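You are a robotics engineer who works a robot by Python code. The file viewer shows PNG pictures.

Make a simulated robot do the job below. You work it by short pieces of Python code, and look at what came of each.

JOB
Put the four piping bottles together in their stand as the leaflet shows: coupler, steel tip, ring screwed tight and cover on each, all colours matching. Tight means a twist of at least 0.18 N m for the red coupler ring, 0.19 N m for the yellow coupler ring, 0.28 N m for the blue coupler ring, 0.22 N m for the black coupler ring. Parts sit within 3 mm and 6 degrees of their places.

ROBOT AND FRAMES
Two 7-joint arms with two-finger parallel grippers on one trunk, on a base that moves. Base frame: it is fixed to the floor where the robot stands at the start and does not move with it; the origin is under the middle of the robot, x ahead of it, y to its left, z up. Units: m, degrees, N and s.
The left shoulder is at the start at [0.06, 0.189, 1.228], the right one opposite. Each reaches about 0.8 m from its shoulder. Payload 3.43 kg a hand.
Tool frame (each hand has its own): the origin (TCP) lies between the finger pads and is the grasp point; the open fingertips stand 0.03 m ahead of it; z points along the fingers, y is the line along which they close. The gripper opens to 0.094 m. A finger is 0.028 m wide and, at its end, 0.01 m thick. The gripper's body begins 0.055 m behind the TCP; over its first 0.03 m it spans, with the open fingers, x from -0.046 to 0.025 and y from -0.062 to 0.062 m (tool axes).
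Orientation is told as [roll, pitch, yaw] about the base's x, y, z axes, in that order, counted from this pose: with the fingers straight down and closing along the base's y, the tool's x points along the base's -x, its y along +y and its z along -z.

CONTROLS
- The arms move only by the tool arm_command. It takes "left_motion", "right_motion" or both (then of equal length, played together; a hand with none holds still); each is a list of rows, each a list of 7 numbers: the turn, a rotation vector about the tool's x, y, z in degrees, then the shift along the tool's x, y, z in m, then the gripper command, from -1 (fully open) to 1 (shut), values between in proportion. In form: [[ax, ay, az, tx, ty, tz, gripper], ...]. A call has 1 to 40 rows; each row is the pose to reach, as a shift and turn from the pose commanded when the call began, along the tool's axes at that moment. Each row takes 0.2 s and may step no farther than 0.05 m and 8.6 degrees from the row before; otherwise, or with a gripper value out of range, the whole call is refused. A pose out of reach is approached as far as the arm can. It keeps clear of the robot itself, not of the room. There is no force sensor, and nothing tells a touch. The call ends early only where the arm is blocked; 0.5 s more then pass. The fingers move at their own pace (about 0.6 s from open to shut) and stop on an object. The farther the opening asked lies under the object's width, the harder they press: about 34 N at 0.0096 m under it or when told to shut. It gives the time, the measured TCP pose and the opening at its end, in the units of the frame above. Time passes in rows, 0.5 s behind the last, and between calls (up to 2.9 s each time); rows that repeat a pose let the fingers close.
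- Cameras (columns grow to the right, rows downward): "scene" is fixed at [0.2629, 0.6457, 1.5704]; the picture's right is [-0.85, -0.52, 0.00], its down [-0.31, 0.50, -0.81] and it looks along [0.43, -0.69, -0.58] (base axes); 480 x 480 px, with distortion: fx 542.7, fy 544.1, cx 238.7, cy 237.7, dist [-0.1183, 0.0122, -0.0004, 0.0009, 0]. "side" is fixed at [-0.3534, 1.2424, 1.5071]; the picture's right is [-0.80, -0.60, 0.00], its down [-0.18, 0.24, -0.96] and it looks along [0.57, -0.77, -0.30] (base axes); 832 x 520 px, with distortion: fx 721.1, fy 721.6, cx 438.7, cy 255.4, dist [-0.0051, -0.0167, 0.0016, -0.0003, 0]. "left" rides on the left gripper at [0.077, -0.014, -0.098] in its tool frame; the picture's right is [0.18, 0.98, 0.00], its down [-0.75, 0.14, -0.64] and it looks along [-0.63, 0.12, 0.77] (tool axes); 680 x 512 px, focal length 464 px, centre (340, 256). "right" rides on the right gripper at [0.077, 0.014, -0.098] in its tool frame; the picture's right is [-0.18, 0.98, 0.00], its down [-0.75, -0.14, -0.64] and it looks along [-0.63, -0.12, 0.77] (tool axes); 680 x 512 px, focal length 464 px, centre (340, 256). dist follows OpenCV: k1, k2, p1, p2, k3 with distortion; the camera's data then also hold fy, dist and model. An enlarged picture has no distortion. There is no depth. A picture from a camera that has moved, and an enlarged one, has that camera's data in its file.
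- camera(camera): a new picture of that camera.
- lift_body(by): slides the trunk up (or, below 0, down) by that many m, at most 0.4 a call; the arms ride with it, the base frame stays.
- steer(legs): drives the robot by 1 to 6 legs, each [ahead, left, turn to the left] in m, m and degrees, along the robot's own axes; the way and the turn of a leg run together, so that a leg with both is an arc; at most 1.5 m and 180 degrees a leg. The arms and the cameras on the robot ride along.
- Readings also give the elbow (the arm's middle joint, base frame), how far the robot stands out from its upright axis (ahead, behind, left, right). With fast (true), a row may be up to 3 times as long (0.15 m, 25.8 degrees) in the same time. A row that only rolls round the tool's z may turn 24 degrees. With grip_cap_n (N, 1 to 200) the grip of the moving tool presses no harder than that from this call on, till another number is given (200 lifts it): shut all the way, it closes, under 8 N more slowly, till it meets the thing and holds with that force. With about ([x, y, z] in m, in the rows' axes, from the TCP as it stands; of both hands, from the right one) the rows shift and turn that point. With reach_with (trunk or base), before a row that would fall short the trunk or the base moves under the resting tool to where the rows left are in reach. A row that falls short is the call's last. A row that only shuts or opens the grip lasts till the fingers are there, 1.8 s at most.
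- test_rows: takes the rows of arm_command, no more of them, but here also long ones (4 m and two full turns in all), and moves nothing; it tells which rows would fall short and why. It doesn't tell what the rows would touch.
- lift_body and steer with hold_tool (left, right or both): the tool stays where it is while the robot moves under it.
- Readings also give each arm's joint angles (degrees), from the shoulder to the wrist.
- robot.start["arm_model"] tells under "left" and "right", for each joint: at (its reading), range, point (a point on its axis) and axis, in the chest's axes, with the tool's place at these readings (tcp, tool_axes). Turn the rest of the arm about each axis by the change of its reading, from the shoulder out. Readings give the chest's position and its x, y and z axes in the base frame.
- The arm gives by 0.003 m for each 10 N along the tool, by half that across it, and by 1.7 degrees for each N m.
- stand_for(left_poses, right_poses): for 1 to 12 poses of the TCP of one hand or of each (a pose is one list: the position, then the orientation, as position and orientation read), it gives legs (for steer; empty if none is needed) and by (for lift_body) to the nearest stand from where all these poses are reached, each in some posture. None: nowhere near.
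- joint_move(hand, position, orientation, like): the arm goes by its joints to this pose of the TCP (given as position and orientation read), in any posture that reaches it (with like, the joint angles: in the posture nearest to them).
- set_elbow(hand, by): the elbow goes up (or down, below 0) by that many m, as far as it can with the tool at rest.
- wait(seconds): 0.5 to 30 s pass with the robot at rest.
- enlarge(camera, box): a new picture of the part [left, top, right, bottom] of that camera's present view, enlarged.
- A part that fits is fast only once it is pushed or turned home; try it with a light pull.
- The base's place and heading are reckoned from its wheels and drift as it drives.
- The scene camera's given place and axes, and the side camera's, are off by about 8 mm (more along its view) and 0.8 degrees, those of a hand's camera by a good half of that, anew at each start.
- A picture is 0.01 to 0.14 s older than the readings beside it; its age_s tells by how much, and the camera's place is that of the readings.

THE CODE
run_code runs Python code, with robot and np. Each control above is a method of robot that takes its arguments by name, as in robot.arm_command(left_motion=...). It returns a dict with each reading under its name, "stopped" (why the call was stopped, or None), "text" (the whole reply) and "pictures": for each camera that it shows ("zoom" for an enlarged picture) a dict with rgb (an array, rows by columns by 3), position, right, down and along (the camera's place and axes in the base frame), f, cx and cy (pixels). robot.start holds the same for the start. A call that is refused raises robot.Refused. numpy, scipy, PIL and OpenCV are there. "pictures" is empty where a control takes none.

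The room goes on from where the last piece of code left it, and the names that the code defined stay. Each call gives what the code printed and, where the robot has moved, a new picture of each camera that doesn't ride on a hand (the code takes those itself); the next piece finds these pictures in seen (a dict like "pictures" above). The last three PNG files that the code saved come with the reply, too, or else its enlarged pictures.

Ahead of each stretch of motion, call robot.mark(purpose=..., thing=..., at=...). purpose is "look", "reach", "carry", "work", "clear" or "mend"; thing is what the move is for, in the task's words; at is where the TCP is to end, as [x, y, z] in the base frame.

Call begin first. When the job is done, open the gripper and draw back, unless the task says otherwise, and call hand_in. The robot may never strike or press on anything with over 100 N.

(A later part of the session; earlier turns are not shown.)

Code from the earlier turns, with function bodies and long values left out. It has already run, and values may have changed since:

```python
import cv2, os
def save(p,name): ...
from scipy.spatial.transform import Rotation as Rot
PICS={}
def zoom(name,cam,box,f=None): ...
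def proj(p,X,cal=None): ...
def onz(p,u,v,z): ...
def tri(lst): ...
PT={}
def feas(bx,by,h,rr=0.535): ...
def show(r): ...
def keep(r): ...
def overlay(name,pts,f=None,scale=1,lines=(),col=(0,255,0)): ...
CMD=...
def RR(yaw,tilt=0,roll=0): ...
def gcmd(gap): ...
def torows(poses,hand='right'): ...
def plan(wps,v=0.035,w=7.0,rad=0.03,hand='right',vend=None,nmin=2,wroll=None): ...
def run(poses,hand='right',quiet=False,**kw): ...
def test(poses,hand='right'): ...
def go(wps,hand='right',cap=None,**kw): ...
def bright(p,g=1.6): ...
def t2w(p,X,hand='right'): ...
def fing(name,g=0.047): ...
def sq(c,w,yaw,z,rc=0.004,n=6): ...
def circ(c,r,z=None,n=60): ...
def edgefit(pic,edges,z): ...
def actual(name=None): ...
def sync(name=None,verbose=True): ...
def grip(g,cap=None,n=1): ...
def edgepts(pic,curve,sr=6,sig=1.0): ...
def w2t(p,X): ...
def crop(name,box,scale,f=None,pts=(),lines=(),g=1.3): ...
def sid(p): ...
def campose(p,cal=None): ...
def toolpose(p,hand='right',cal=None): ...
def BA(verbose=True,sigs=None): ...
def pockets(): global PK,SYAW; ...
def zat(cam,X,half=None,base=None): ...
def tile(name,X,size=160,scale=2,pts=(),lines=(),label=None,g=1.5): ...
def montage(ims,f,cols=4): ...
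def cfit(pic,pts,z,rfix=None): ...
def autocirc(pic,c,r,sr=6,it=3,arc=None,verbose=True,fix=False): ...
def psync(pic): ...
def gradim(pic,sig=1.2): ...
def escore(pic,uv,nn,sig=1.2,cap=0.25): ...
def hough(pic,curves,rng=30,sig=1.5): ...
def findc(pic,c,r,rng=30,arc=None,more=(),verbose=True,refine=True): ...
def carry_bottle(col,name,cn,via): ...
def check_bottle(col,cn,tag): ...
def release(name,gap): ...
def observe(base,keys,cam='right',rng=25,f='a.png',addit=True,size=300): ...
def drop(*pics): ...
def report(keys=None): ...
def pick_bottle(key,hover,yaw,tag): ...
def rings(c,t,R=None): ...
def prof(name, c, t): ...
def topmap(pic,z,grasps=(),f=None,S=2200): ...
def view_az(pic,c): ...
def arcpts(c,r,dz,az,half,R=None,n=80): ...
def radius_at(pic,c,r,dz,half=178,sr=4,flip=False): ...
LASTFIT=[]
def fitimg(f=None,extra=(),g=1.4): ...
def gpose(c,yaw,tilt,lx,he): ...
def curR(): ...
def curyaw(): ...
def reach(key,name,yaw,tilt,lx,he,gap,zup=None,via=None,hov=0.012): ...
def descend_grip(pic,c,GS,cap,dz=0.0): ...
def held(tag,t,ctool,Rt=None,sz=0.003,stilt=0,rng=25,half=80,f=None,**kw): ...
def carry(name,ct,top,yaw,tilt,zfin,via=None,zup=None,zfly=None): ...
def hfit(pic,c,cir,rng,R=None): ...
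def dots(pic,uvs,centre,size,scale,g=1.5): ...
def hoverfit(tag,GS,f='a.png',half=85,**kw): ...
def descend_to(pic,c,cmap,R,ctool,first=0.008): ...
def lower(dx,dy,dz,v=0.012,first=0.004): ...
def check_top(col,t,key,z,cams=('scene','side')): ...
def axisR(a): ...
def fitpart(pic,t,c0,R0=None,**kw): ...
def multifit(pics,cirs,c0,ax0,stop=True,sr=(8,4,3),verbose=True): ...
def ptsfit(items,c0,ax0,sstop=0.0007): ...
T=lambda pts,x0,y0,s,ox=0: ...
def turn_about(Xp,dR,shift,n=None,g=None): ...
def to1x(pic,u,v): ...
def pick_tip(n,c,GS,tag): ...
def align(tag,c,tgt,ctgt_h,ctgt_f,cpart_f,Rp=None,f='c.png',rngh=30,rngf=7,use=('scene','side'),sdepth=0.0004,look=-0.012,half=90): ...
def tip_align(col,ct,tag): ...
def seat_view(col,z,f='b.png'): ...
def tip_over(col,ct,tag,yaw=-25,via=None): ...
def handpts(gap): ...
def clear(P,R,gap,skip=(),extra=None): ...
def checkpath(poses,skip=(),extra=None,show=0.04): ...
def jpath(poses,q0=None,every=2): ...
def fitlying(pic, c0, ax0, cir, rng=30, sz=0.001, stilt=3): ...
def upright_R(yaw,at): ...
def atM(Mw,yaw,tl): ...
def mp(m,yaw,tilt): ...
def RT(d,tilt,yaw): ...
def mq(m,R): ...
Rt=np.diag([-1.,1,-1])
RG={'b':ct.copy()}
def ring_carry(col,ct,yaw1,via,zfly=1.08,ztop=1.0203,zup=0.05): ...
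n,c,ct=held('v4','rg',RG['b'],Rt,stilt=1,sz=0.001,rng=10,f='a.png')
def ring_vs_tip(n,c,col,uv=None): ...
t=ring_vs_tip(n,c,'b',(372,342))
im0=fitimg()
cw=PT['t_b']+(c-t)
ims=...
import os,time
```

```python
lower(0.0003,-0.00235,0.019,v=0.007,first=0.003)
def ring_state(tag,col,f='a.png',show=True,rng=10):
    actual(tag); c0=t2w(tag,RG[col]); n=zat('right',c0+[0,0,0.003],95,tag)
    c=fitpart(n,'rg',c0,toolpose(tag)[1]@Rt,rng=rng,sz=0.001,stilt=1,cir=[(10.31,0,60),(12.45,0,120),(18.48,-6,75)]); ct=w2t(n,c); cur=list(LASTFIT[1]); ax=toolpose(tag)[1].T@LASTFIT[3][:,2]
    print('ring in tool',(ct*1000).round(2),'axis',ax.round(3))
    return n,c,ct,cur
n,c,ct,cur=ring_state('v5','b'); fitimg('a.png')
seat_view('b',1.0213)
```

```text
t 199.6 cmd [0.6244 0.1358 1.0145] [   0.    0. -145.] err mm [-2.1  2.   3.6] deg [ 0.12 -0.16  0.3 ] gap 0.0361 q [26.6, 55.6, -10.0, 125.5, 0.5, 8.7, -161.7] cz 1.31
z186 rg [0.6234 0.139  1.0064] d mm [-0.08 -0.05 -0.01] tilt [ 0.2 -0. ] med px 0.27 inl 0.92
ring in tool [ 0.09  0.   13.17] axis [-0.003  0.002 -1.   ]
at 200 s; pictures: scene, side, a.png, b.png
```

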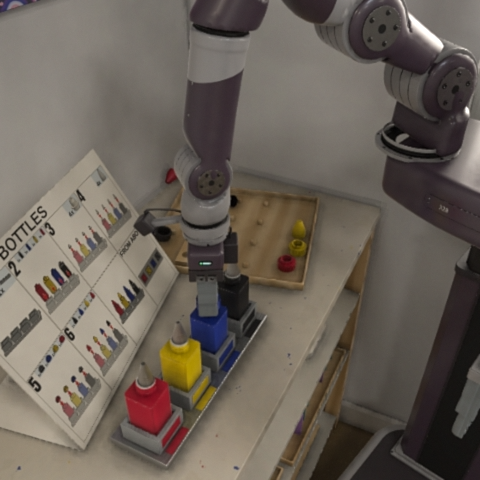

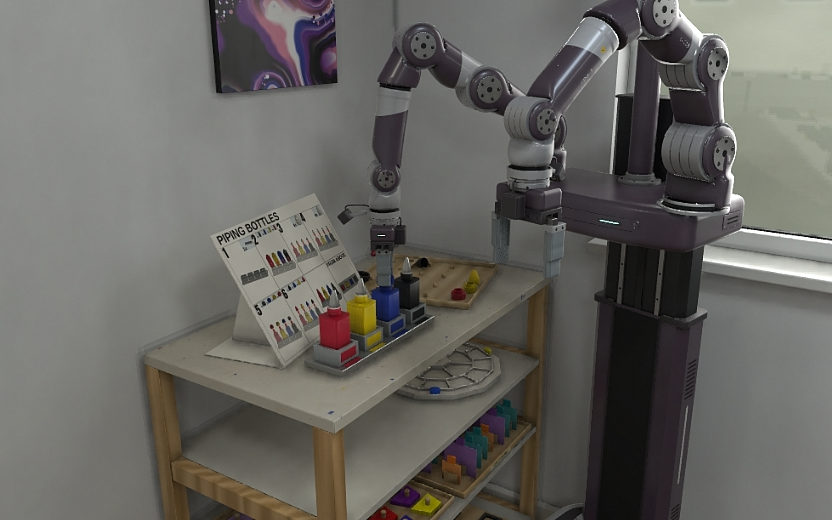

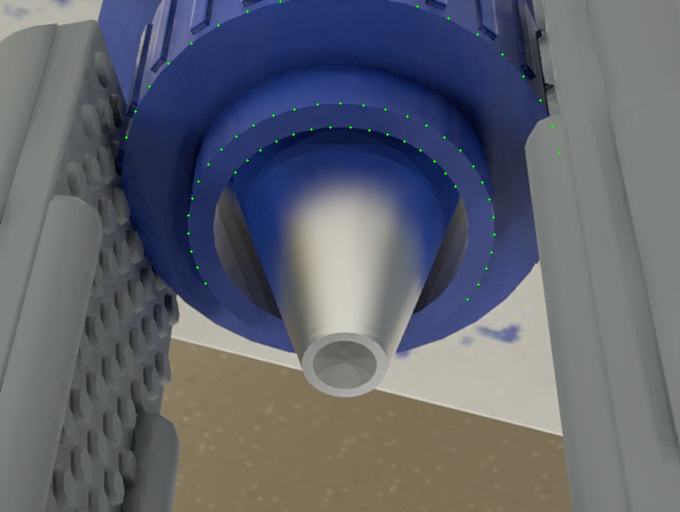

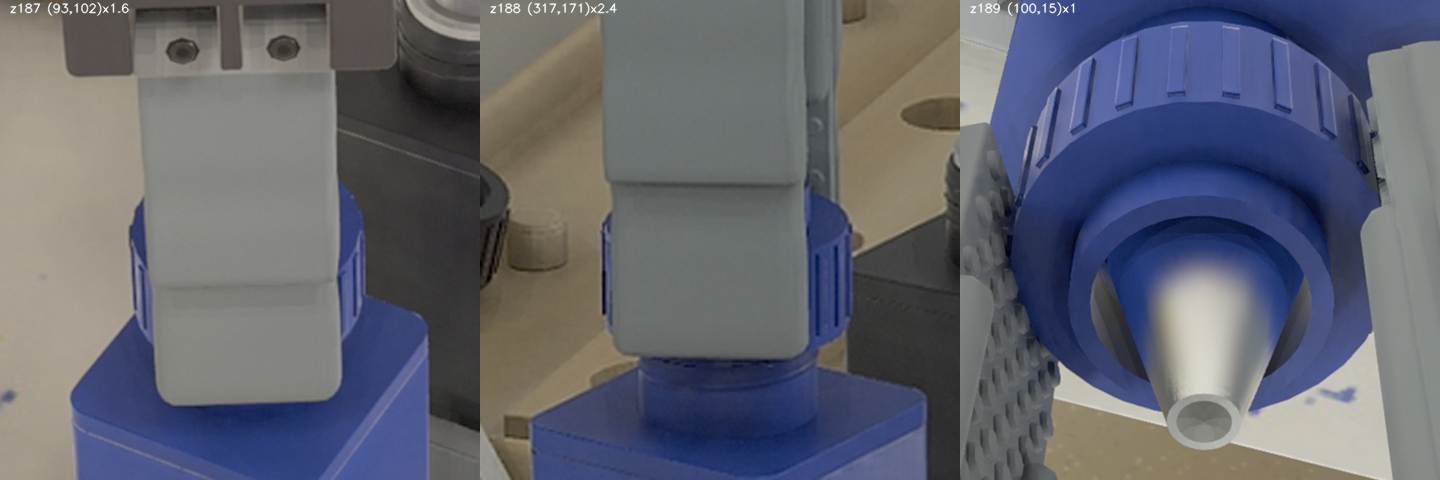

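```python
def tip_in_tool(n,guess=None):
    """tip top in the tool frame, assuming it lies on the ring's axis in x"""
    P,R=toolpose(n); best=None
    zs=guess
    c0=P+R@np.array([RG['cur'][0],RG['cur'][1],zs])
    t=fitpart(n,'tp',c0,rng=45,sz=0.0001,sr0=4,cir=[(3.21,0,178),(2.25,0,178)],verbose=False)
    o=campose(PICS[n])[1]; a=w2t(n,o); b=w2t(n,t); s=(RG['cur'][0]-a[0])/(b[0]-a[0]); X=a+(b-a)*s
    return X
RG['cur']=ct.copy()
X=tip_in_tool(n,-0.002); print('tip in tool',(X*1000).round(2),'tip over ring',((ct[2]-X[2])*1000).round(2))
def twist(deg,dz=0.0,step=18,cap=None,ease=True):
    P,R,g=CMD['right']; Xp=P+R@np.r_[RG['cur'][:2],0]
    N=int(np.ceil(abs(deg)/step))+(2 if ease else 0); tt=np.linspace(0,N,400); ra=min(2,N/2); sp=np.minimum(1,np.minimum(tt/ra,(N-tt)/ra)) if ease else np.ones(400)
    cs=np.r_[0,np.cumsum((sp[1:]+sp[:-1])/2)]; cs/=cs[-1]; out=[]
    for s in np.interp(np.arange(1,N+1),tt,cs):
        D=Rot.from_euler('z',-deg*s,degrees=True).as_matrix(); out.append((Xp+[0,0,-dz*s]+D@(P-Xp),D@R,g))
    return out
pl=twist(90); test(pl)
```

```text
tip in tool [ 0.09  0.51 -3.29] tip over ring 16.47
every row is in reach
at 200 s; pictures: scene, side
```

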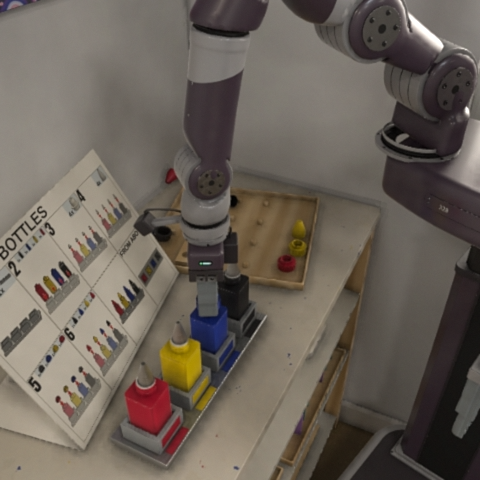

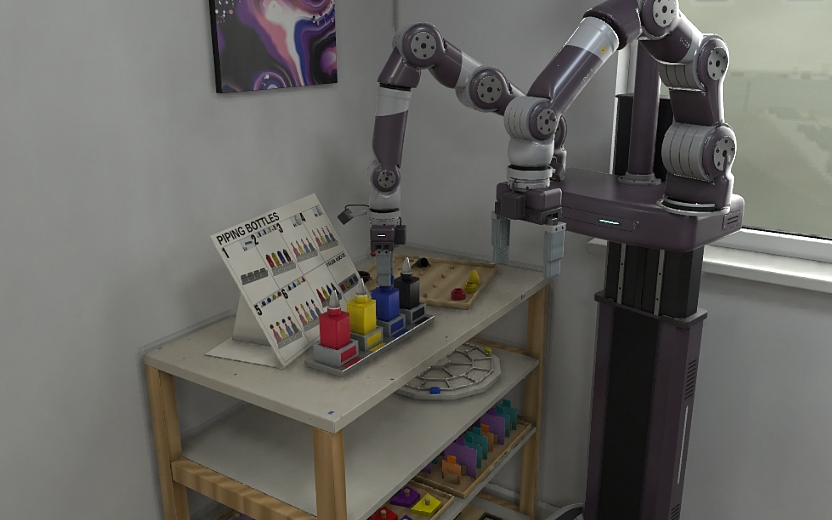

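```python
SB={'scene':[112,400,192,480],'side':[295,325,399,390]}
def stand_ref():
    return {cam:zoom('sref_'+cam,cam,b)['rgb'].copy() for cam,b in SB.items()}
SREF=stand_ref()
def stand_moved():
    out=[]
    for cam,b in SB.items():
        im=zoom('snow_'+cam,cam,b)['rgb']; a=cv2.cvtColor(SREF[cam],cv2.COLOR_RGB2GRAY).astype(np.float32); bb=cv2.cvtColor(im,cv2.COLOR_RGB2GRAY).astype(np.float32)
        H,W=a.shape
        if cam=='scene': box=(int(W*.42),int(H*.62),int(W*.80),int(H*.90))
        else: box=(int(W*.28),int(H*.62),int(W*.62),int(H*.85))
        t=a[box[1]:box[3],box[0]:box[2]]; m=cv2.matchTemplate(bb,t,cv2.TM_CCOEFF_NORMED); _,v,_,loc=cv2.minMaxLoc(m)
        out.append((cam,loc[0]-box[0],loc[1]-box[1],round(v,2)))
    print('stand corner shift px (about 4 px a mm):',out)
def screw_look(tag,col,guess,f='a.png'):
    n,c,ct,cur=ring_state(tag,col); X=tip_in_tool(n,guess); print('tip in tool',(X*1000).round(2),'tip over ring',((ct[2]-X[2])*1000).round(2))
    im=fitimg(extra=cur); nh=zat('right',t2w(tag,ct+[0.012,0,0.012]),80,tag); stand_moved()
    n1=zat('scene',PT['t_'+col]-[0,0,.03]); n2=zat('side',PT['t_'+col]-[0,0,.03]); c0=PT['t_'+col]-[0,0,.035]
    montage([im,bright(PICS[nh],1.4)],f); montage([tile(n1,c0,300,1.6),tile(n2,c0,200,2.4)],'b.png'); return X
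P=CMD['right'][0]
robot.mark(purpose='work',thing='blue coupler ring',at=[float(P[0]),float(P[1]),float(P[2]-0.004)])
run(twist(90))
X=screw_look('v6','b',-0.005)
save(SREF['scene'],'c.png')
```

```text
t 201.2 cmd [0.6244 0.1359 1.0145] [  0.   0. 125.] err mm [-0.3  3.2  2.6] deg [ 0.28 -0.05  0.5 ] gap 0.0361 q [26.7, 54.0, -6.6, 123.8, 1.3, 8.6, -72.9] cz 1.3102
z190 rg [0.624  0.1384 1.005 ] d mm [-0.02  0.02 -0.  ] tilt [ 0.1 -0.1] med px 0.27 inl 0.94
ring in tool [ 0.15  0.01 13.16] axis [ 0.001  0.002 -1.   ]
tip in tool [ 0.09  0.47 -2.98] tip over ring 16.14
stand corner shift px (about 4 px a mm): [('scene', 0, 0, 1.0), ('side', 0, 0, 1.0)]
at 201 s; pictures: scene, side, a.png, b.png, c.png
```

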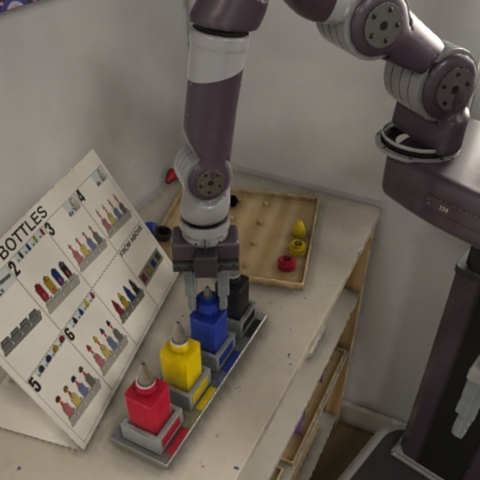

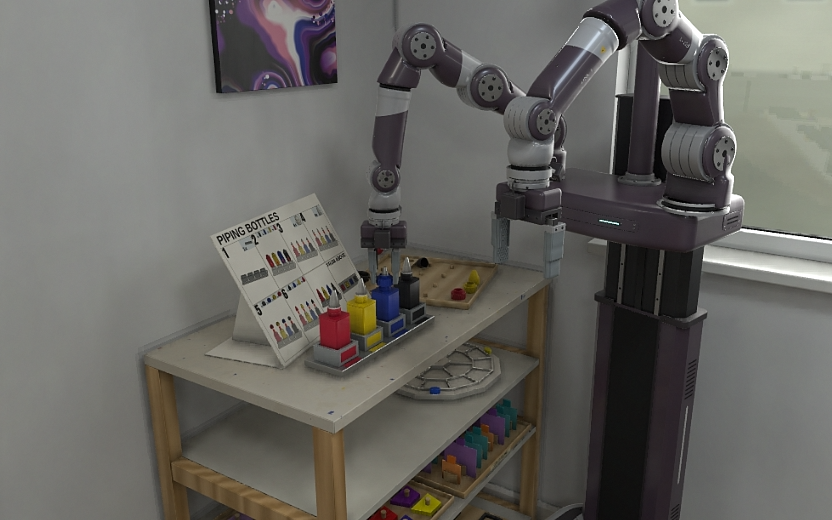

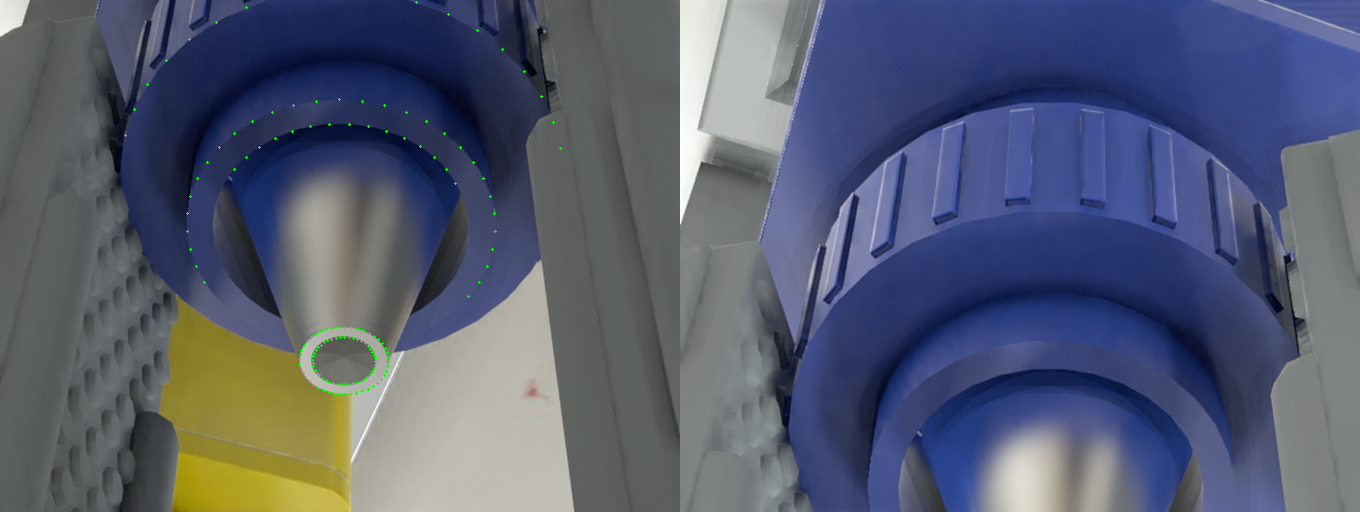

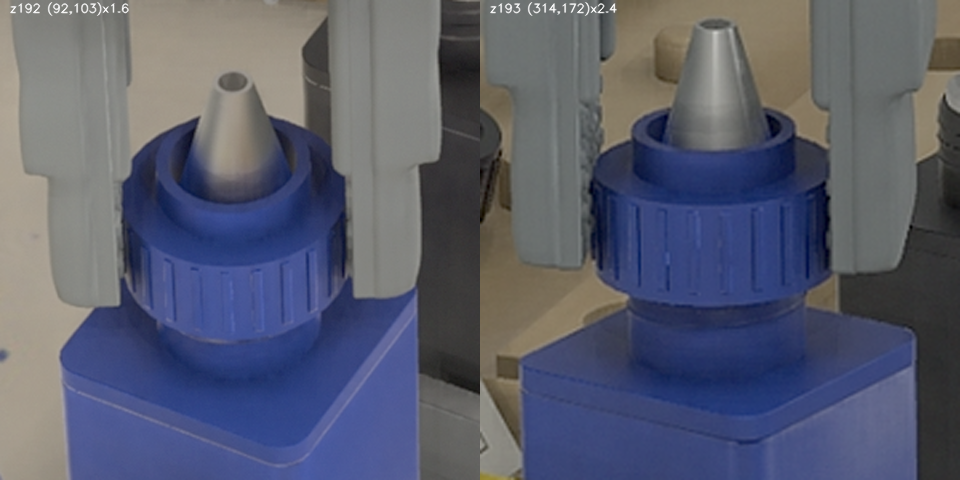

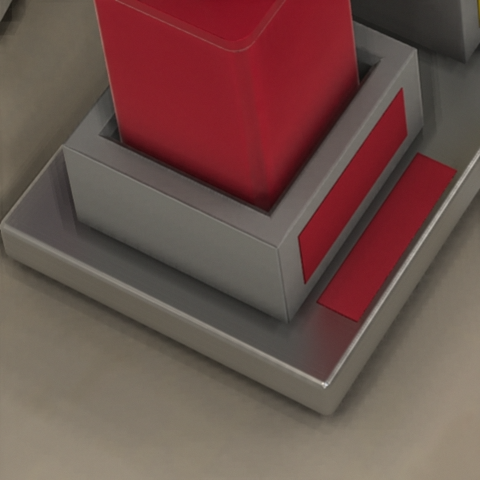

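```python
def ring_fixed(col,z0,f=None,cir=None):
    c0=np.r_[PT['t_'+col][:2],z0]; n1=zat('scene',PT['t_'+col]-[0,0,.025]); n2=zat('side',PT['t_'+col]-[0,0,.025]); ims=[]; ob=[]; ot=[]
    for nn in (n1,n2):
        cc=fitpart(nn,'rg',c0,rng=10,sz=0.0001,sr0=3,cir=cir or [(12.45,0,120),(10.31,0,110),(18.48,-6,70),(18.48,-21.3,60)],verbose=False); cur=list(LASTFIT[1]); ob.append((nn,*proj(nn,cc)))
        tt=fitpart(nn,'tp',PT['t_'+col],rng=8,sz=0.0001,sr0=3,cir=[(3.21,0,178),(2.25,0,178)],verbose=False); cur+=list(LASTFIT[1]); ot.append((nn,*proj(nn,tt)))
        ims.append(tile(nn,cc-[0,0,.005],240 if nn==n1 else 160,2 if nn==n1 else 3,lines=cur))
        o=campose(PICS[nn])[1]; 
        def zz(X):  # height where the ray passes the bottle's axis
            d=X-o; s=((PT['t_'+col]-o)[:2]@d[:2])/(d[:2]@d[:2]); return (o+s*d)[2]
        print(PICS[nn]['cam'],'ring z %.4f tip z %.4f  tip over ring %.2f'%(zz(cc),zz(tt),(zz(tt)-zz(cc))*1000))
    print('tri ring',tri(ob).round(4),'tip',tri(ot).round(4))
    if f: montage(ims,f)
    return ims
ring_fixed('b',1.005,'a.png')
zoom('lf5','scene',[20,335,110,425]); save(bright(PICS['lf5'],1.3),'b.png')
zoom('lf6','side',[235,280,339,345]); save(bright(PICS['lf6'],1.3),'c.png')
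```

```text
scene ring z 1.0040 tip z 1.0208  tip over ring 16.81
side ring z 1.0045 tip z 1.0210  tip over ring 16.51
tri ring [0.6244 0.1396 1.0048] tip [0.6243 0.1389 1.0212]
at 201 s; pictures: a.png, b.png, c.png
```

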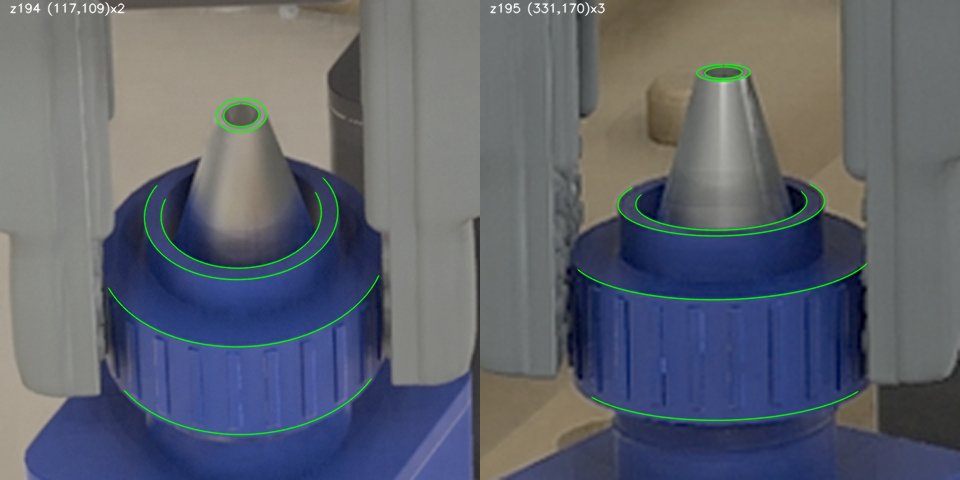

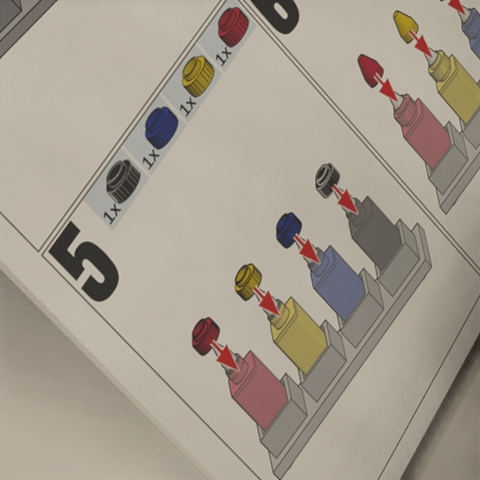

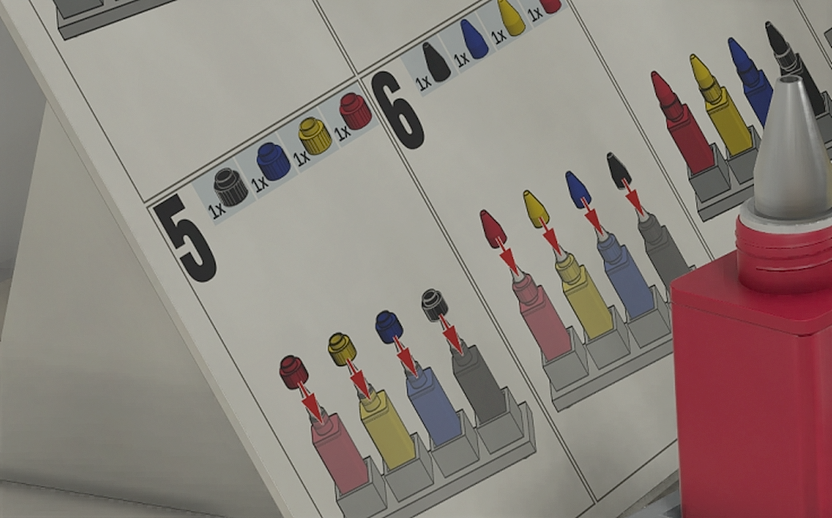

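```python
run(twist(120,dz=0.0005))
X=screw_look('v7','b',-0.005)
```

```text
t 203.5 cmd [0.6246 0.1359 1.014 ] [0. 0. 5.] err mm [-0.7  1.8  2.6] deg [0.2  0.02 0.2 ] gap 0.0361 q [26.8, 52.3, -3.0, 121.8, 1.1, 8.8, 47.5] cz 1.3102
z196 rg [0.624  0.1391 1.0036] d mm [-0.01  0.01  0.02] tilt [-0.2 -0.2] med px 0.28 inl 0.93
ring in tool [ 0.18  0.02 13.14] axis [ 0.003  0.003 -1.   ]
tip in tool [ 0.09 -0.62 -3.85] tip over ring 16.99
stand corner shift px (about 4 px a mm): [('scene', 0, 0, 1.0), ('side', 0, 0, 1.0)]
at 203 s; pictures: scene, side, a.png, b.png
```

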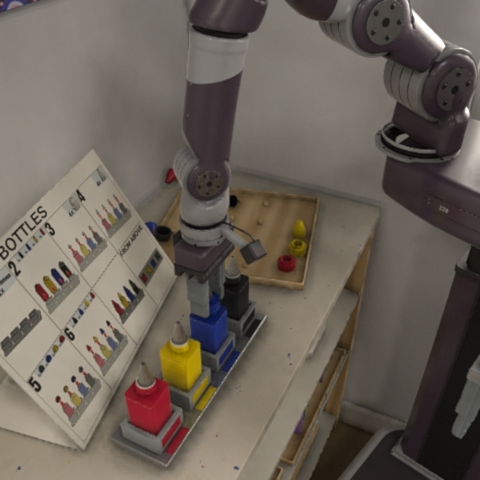

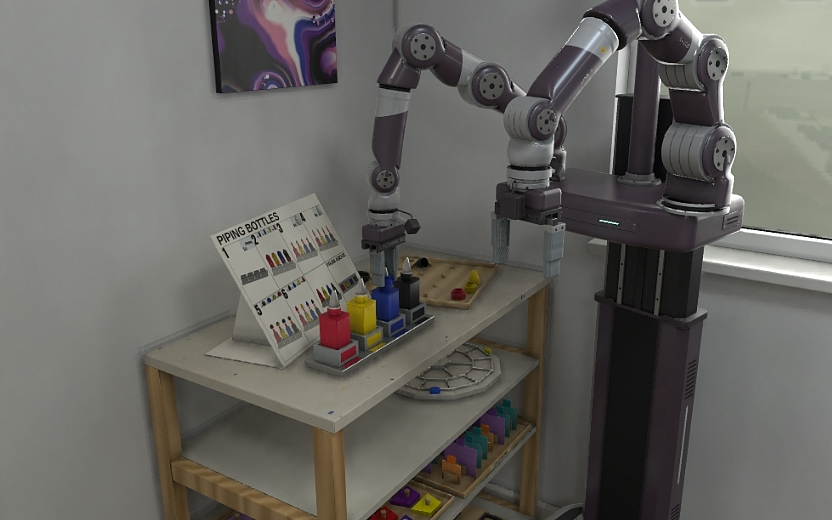

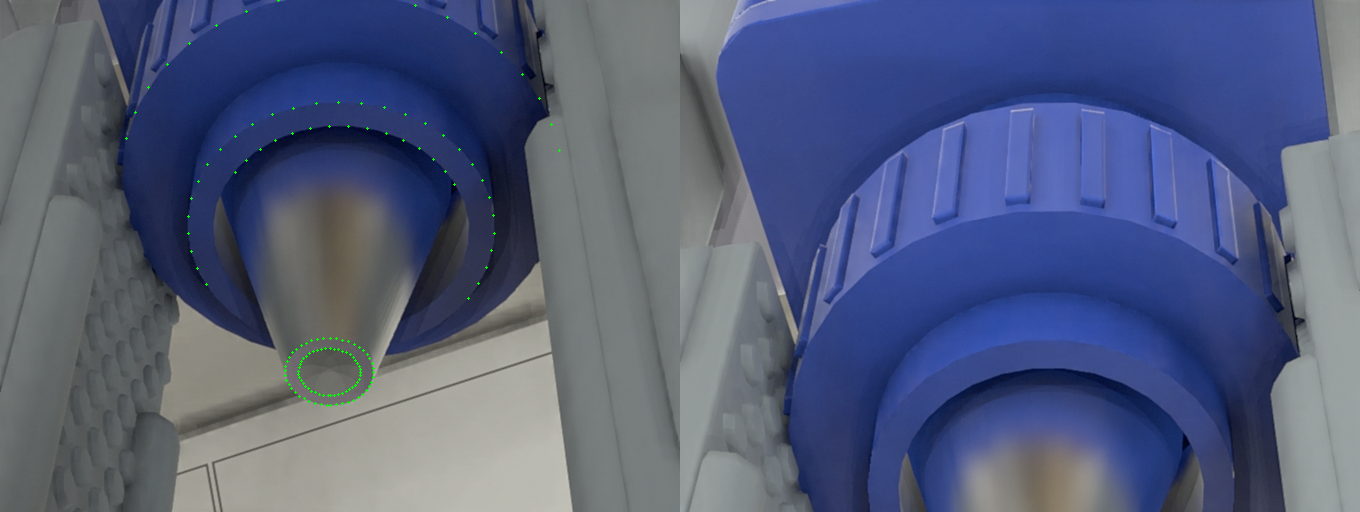

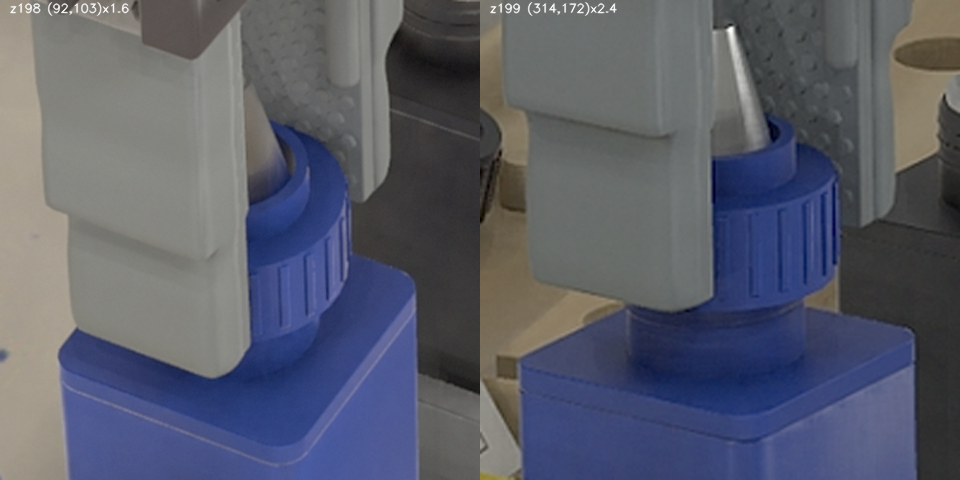

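```python
run(twist(118,dz=0.0003))
X=screw_look('v8','b',-0.005)
```

```text
t 205.8 cmd [0.6244 0.1358 1.0137] [   0.    0. -113.] err mm [-1.   2.9  2.2] deg [0.22 0.01 0.3 ] gap 0.0361 q [26.8, 50.7, 0.2, 120.2, 1.4, 8.6, 165.2] cz 1.3102
z200 rg [0.6234 0.14   1.0032] d mm [0.02 0.04 0.05] tilt [0.  0.1] med px 0.29 inl 0.94
ring in tool [ 0.22  0.01 13.11] axis [ 0.001  0.002 -1.   ]
tip in tool [ 0.09  0.2  -5.91] tip over ring 19.02
stand corner shift px (about 4 px a mm): [('scene', 0, 0, 1.0), ('side', 0, 0, 1.0)]
at 206 s; pictures: scene, side, a.png, b.png
```

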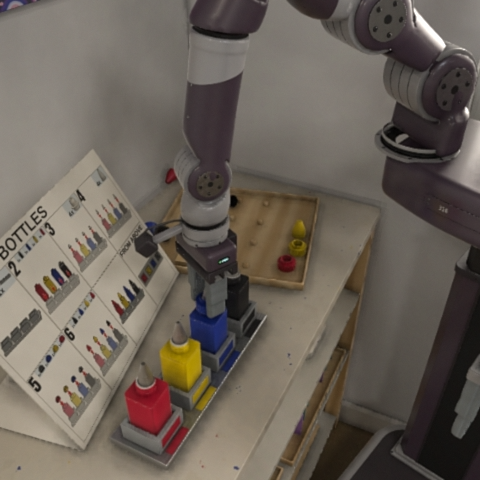

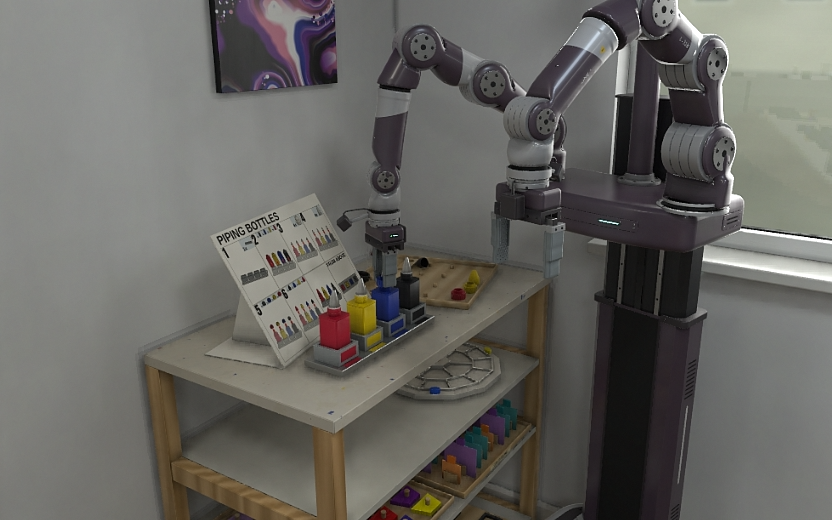

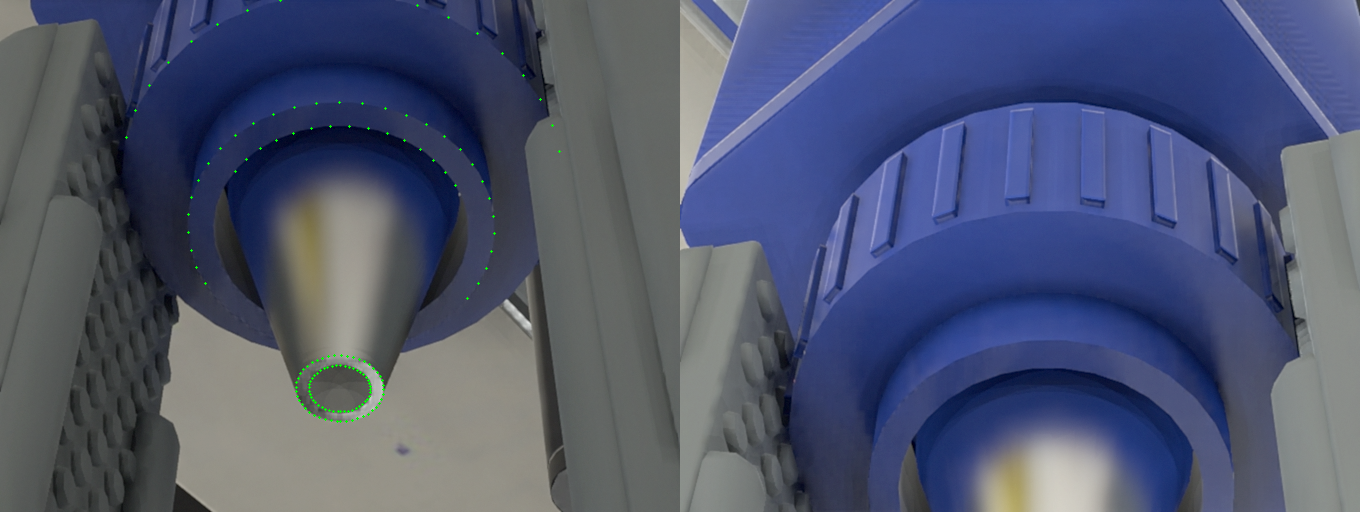

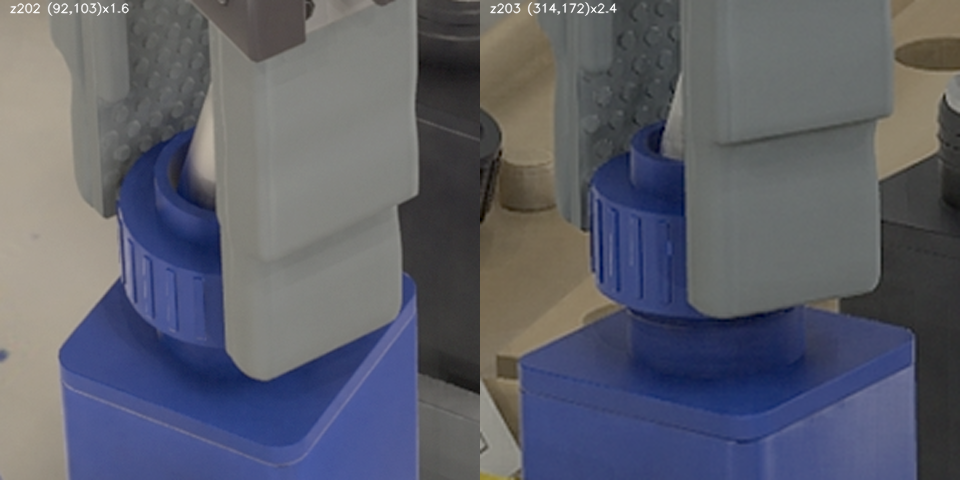

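```python
def rewind(deg,dz=0.0,gap=0.048,dxy=(0,0),cap=20):
    P,R,g=CMD['right']; go_=gcmd(gap); rows=[(P,R,go_)]
    CMD['right'][2]=go_; tw=twist(-deg,dz=-dz,step=22); CMD['right'][2]=g
    rows+=[(p+np.r_[dxy,0]*(i+1)/len(tw),r,go_) for i,(p,r,_) in enumerate(tw)]
    return rows
pl=rewind(328,dz=0.0017)
rows=torows(pl); print([np.round(r[:3],0) for r in rows][::3])
```

```text
[array([0., 0., 0.]), array([  0.,   0., -44.]), array([  -0.,   -0., -109.]), array([  -0.,   -0., -175.]), array([  0.,   0., 119.]), array([ 0.,  0., 54.])]
at 206 s; pictures: none, as the robot has not moved
```

```python
def torows(poses,hand='right'):
    P0,R0,g0=CMD[hand]; rows=[]; prev=np.zeros(3)
    for P,R,g in poses:
        rv=np.degrees(Rot.from_matrix(R0.T@R).as_rotvec()); a=np.linalg.norm(rv)
        if a>1e-6:
            cands=[rv+k*360*rv/a for k in (-1,0,1)]; rv=min(cands,key=lambda x:np.linalg.norm(x-prev))
        prev=rv; rows.append([float(x) for x in np.r_[rv,R0.T@(P-P0),g]])
    return rows
pl=rewind(328,dz=0.0017); pl.append((pl[-1][0],pl[-1][1],1.0))
print(robot.test_rows(right_motion=torows(pl))['text'])
run(pl,grip_cap_n=20)
n,c,ct,cur=ring_state('v9','b',rng=25); RG['b']=ct.copy(); RG['cur']=ct.copy()
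X=tip_in_tool(n,ct[2]-0.019); print('tip over ring',((ct[2]-X[2])*1000).round(2))
nh=zat('right',t2w('v9',ct+[0.012,0,0.012]),80,'v9'); save(bright(PICS[nh],1.4),'c.png')
run(twist(120,dz=0.0012))
X=screw_look('v10','b',ct[2]-0.020)
```

```text
every row is in reach
t 210.7 cmd [0.6244 0.1358 1.0154] [   0.    0. -145.] err mm [-0.8  2.9  0.1] deg [-0.01  0.36 -0.  ] gap 0.0363 q [26.8, 45.8, 9.8, 114.3, 1.4, 10.4, -162.8] cz 1.309
z204 rg [0.6238 0.1386 1.0038] d mm [ 0.04 -0.08  0.56] tilt [0.5 0.1] med px 0.3 inl 0.93
ring in tool [ 0.16  0.09 12.6 ] axis [-0.004  0.008 -1.   ]
tip over ring 19.22
t 213.8 cmd [0.6247 0.136  1.0142] [ 0.  0. 95.] err mm [0.1 3.1 1.8] deg [0.17 0.32 0.1 ] gap 0.0365 q [27.0, 44.7, 12.0, 113.3, 2.0, 10.0, -43.5] cz 1.309
z206 rg [0.6237 0.1377 1.0039] d mm [ 0.   -0.48  0.2 ] tilt [ 0.1 -0.3] med px 0.25 inl 0.87
ring in tool [ 0.64  0.14 12.4 ] axis [ 0.002  0.006 -1.   ]
tip in tool [ 0.16  0.27 -5.72] tip over ring 18.12
stand corner shift px (about 4 px a mm): [('scene', 0, 0, 1.0), ('side', 0, 0, 1.0)]
at 214 s; pictures: scene, side, c.png, a.png, b.png
```

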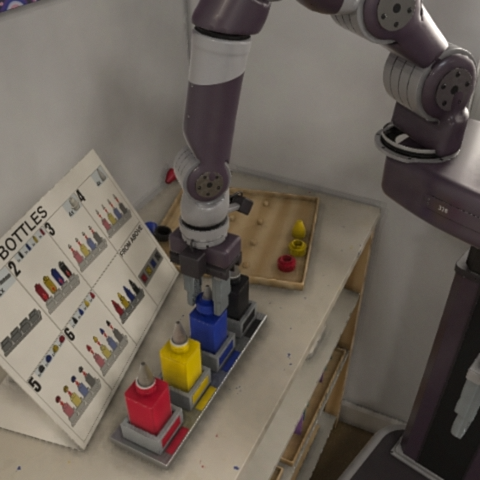

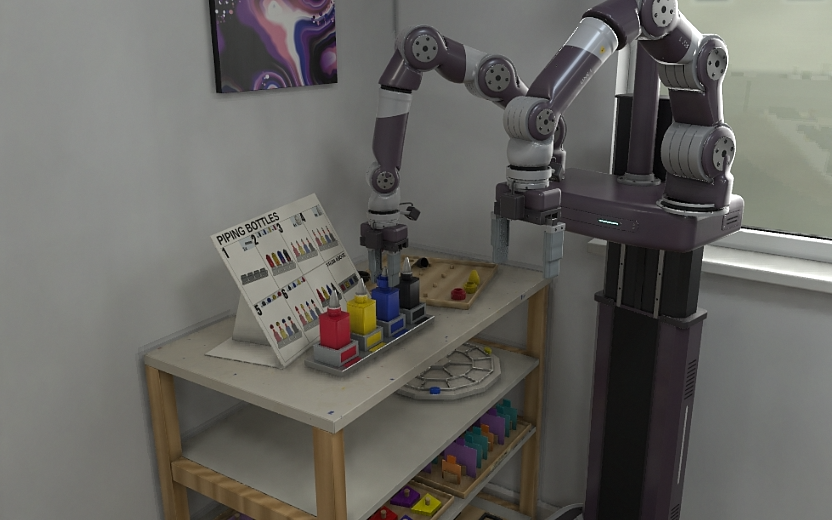

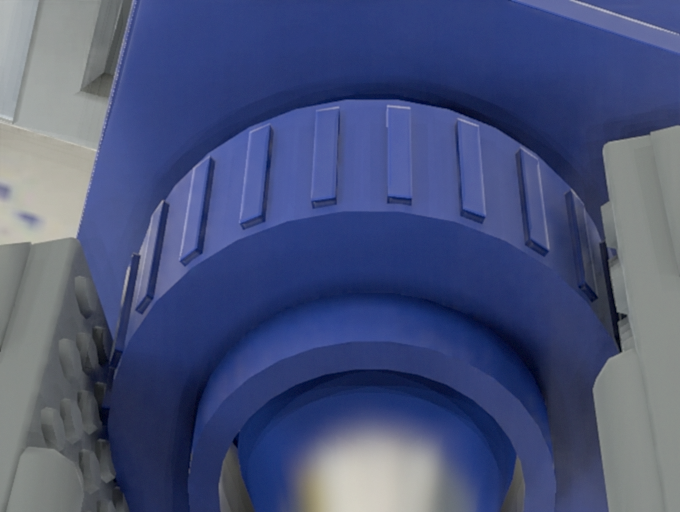

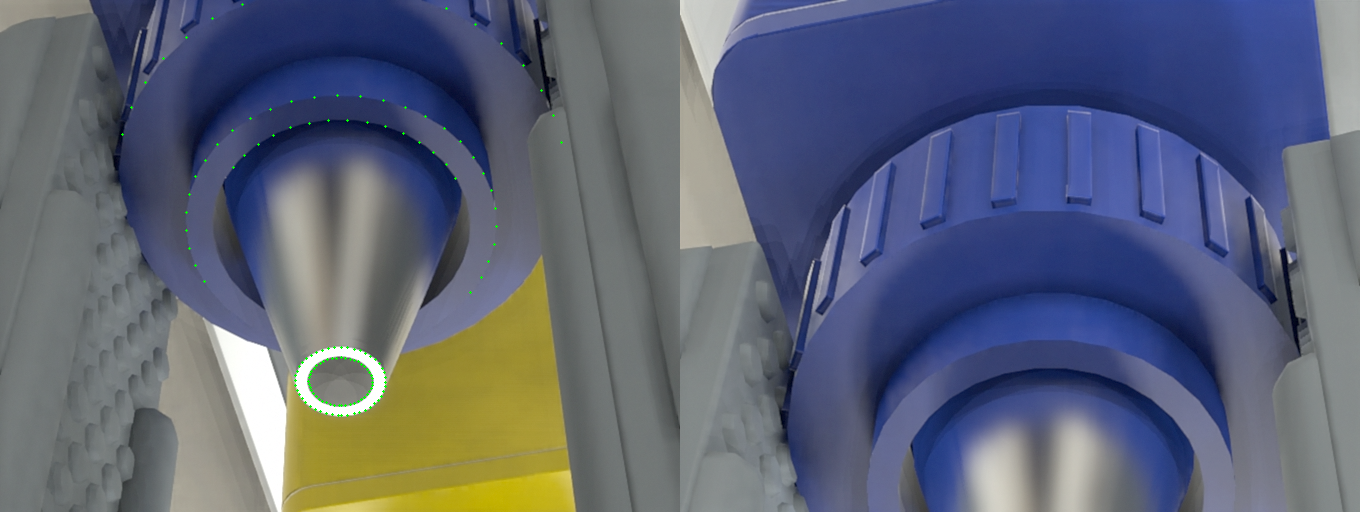

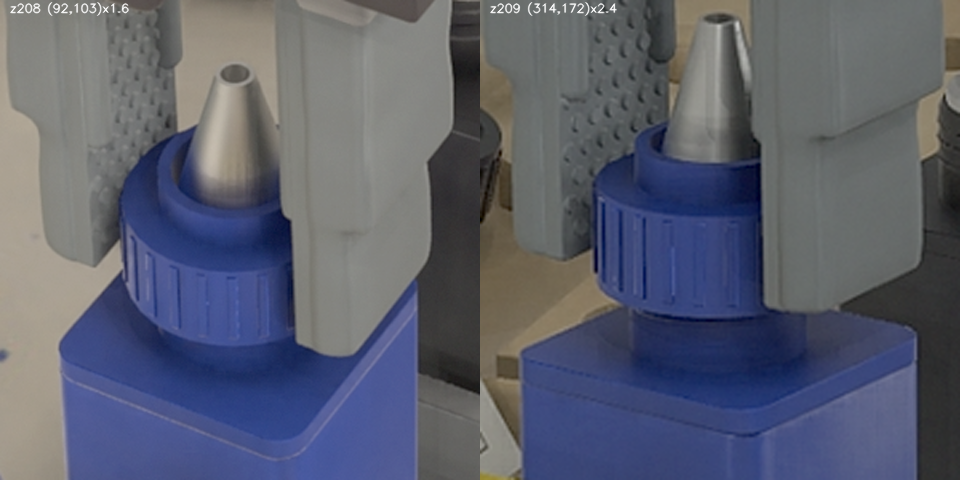

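```python
RG['b']=np.array([0.0005,0.0001,0.0124]); RG['cur']=RG['b'].copy()
run(twist(97,dz=0.0018))
X=screw_look('v11','b',-0.008)
```

```text
t 215.8 cmd [0.6251 0.1354 1.0124] [ 0.  0. -2.] err mm [-0.4  3.9  1.5] deg [ 0.3   0.09 -0.  ] gap 0.0363 q [27.1, 44.0, 13.7, 112.2, 1.7, 9.8, 53.7] cz 1.3092
z210 rg [0.6249 0.1403 1.0015] d mm [ 0.1  -0.01 -0.07] tilt [-0.3 -0.1] med px 0.26 inl 0.88
ring in tool [ 0.4   0.09 12.47] axis [ 0.003  0.005 -1.   ]
tip in tool [ 0.5  -0.3  -7.65] tip over ring 20.12
stand corner shift px (about 4 px a mm): [('scene', 0, 0, 1.0), ('side', 0, 0, 1.0)]
at 216 s; pictures: scene, side, a.png, b.png
```

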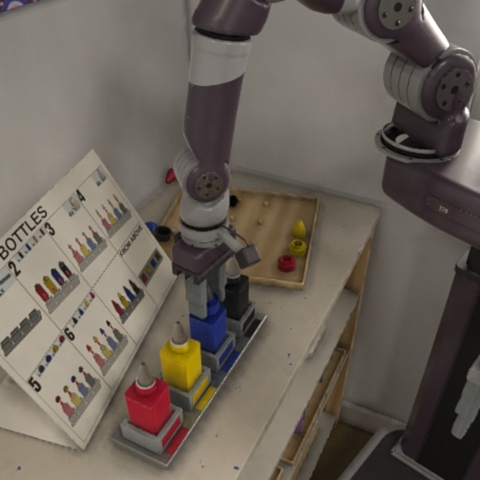

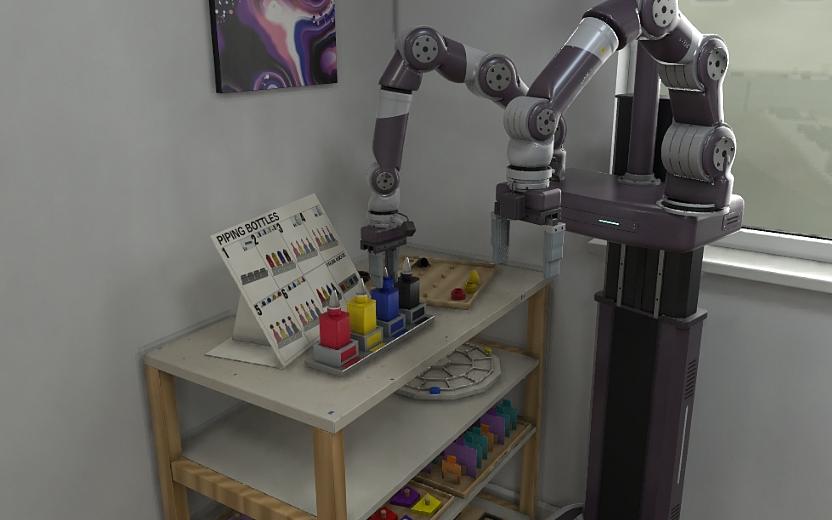

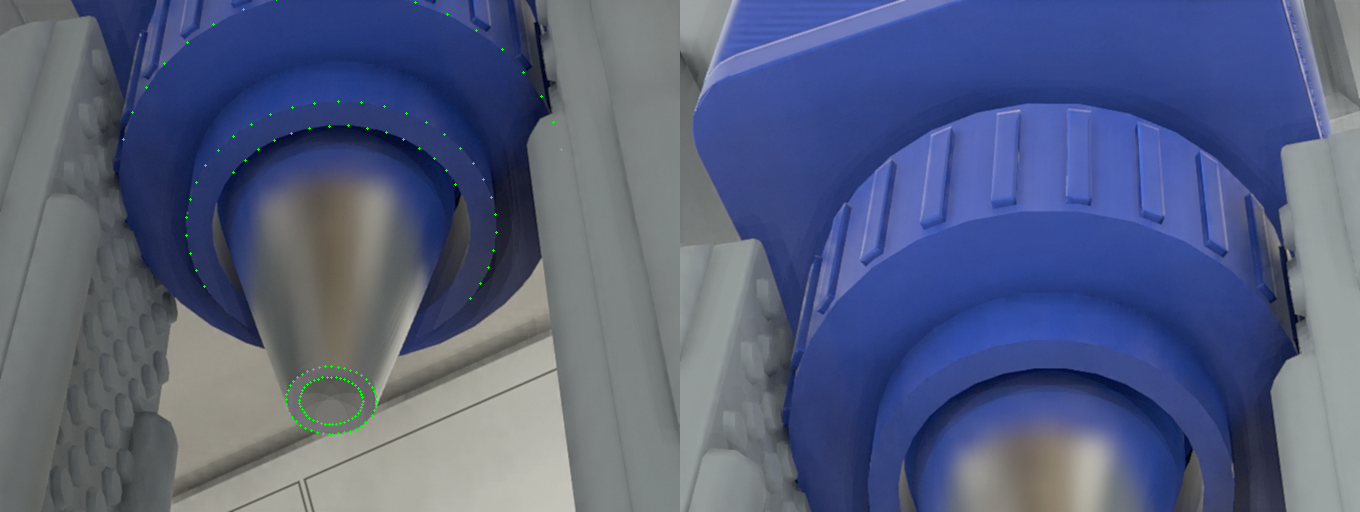

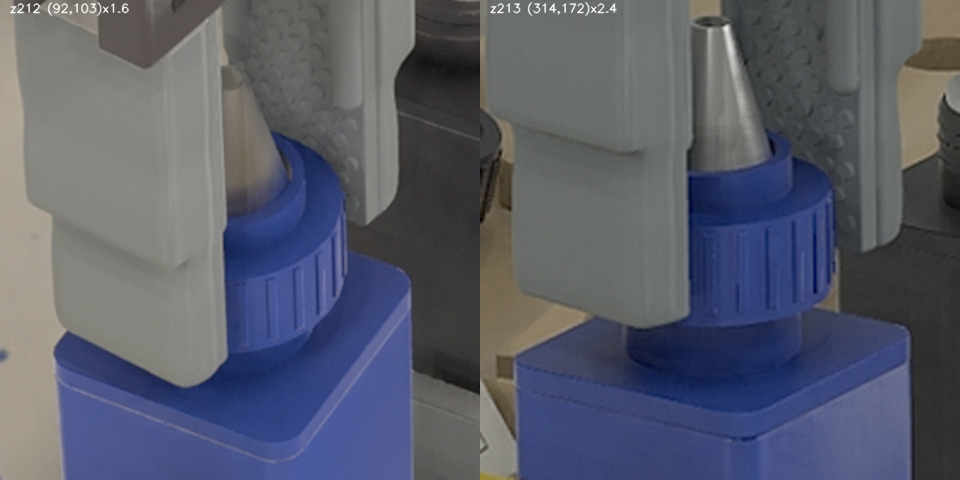

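```python
run(twist(110,dz=0.0012))
X=screw_look('v12','b',-0.009)
```

```text
t 217.9 cmd [0.6243 0.1351 1.0112] [   0.    0. -112.] err mm [1.5 2.9 1.8] deg [ 0.08  0.19 -0.3 ] gap 0.0362 q [27.1, 43.5, 14.9, 111.3, 1.4, 10.2, 164.3] cz 1.3092
z214 rg [0.626  0.1401 1.0011] d mm [-0.12 -0.18 -0.06] tilt [0.2 0.2] med px 0.47 inl 0.95
ring in tool [ 0.29  0.05 12.46] axis [-0.002  0.005 -1.   ]
tip in tool [ 0.5   0.34 -9.72] tip over ring 22.18
stand corner shift px (about 4 px a mm): [('scene', 0, 0, 1.0), ('side', 0, 0, 1.0)]
at 218 s; pictures: scene, side, a.png, b.png
```

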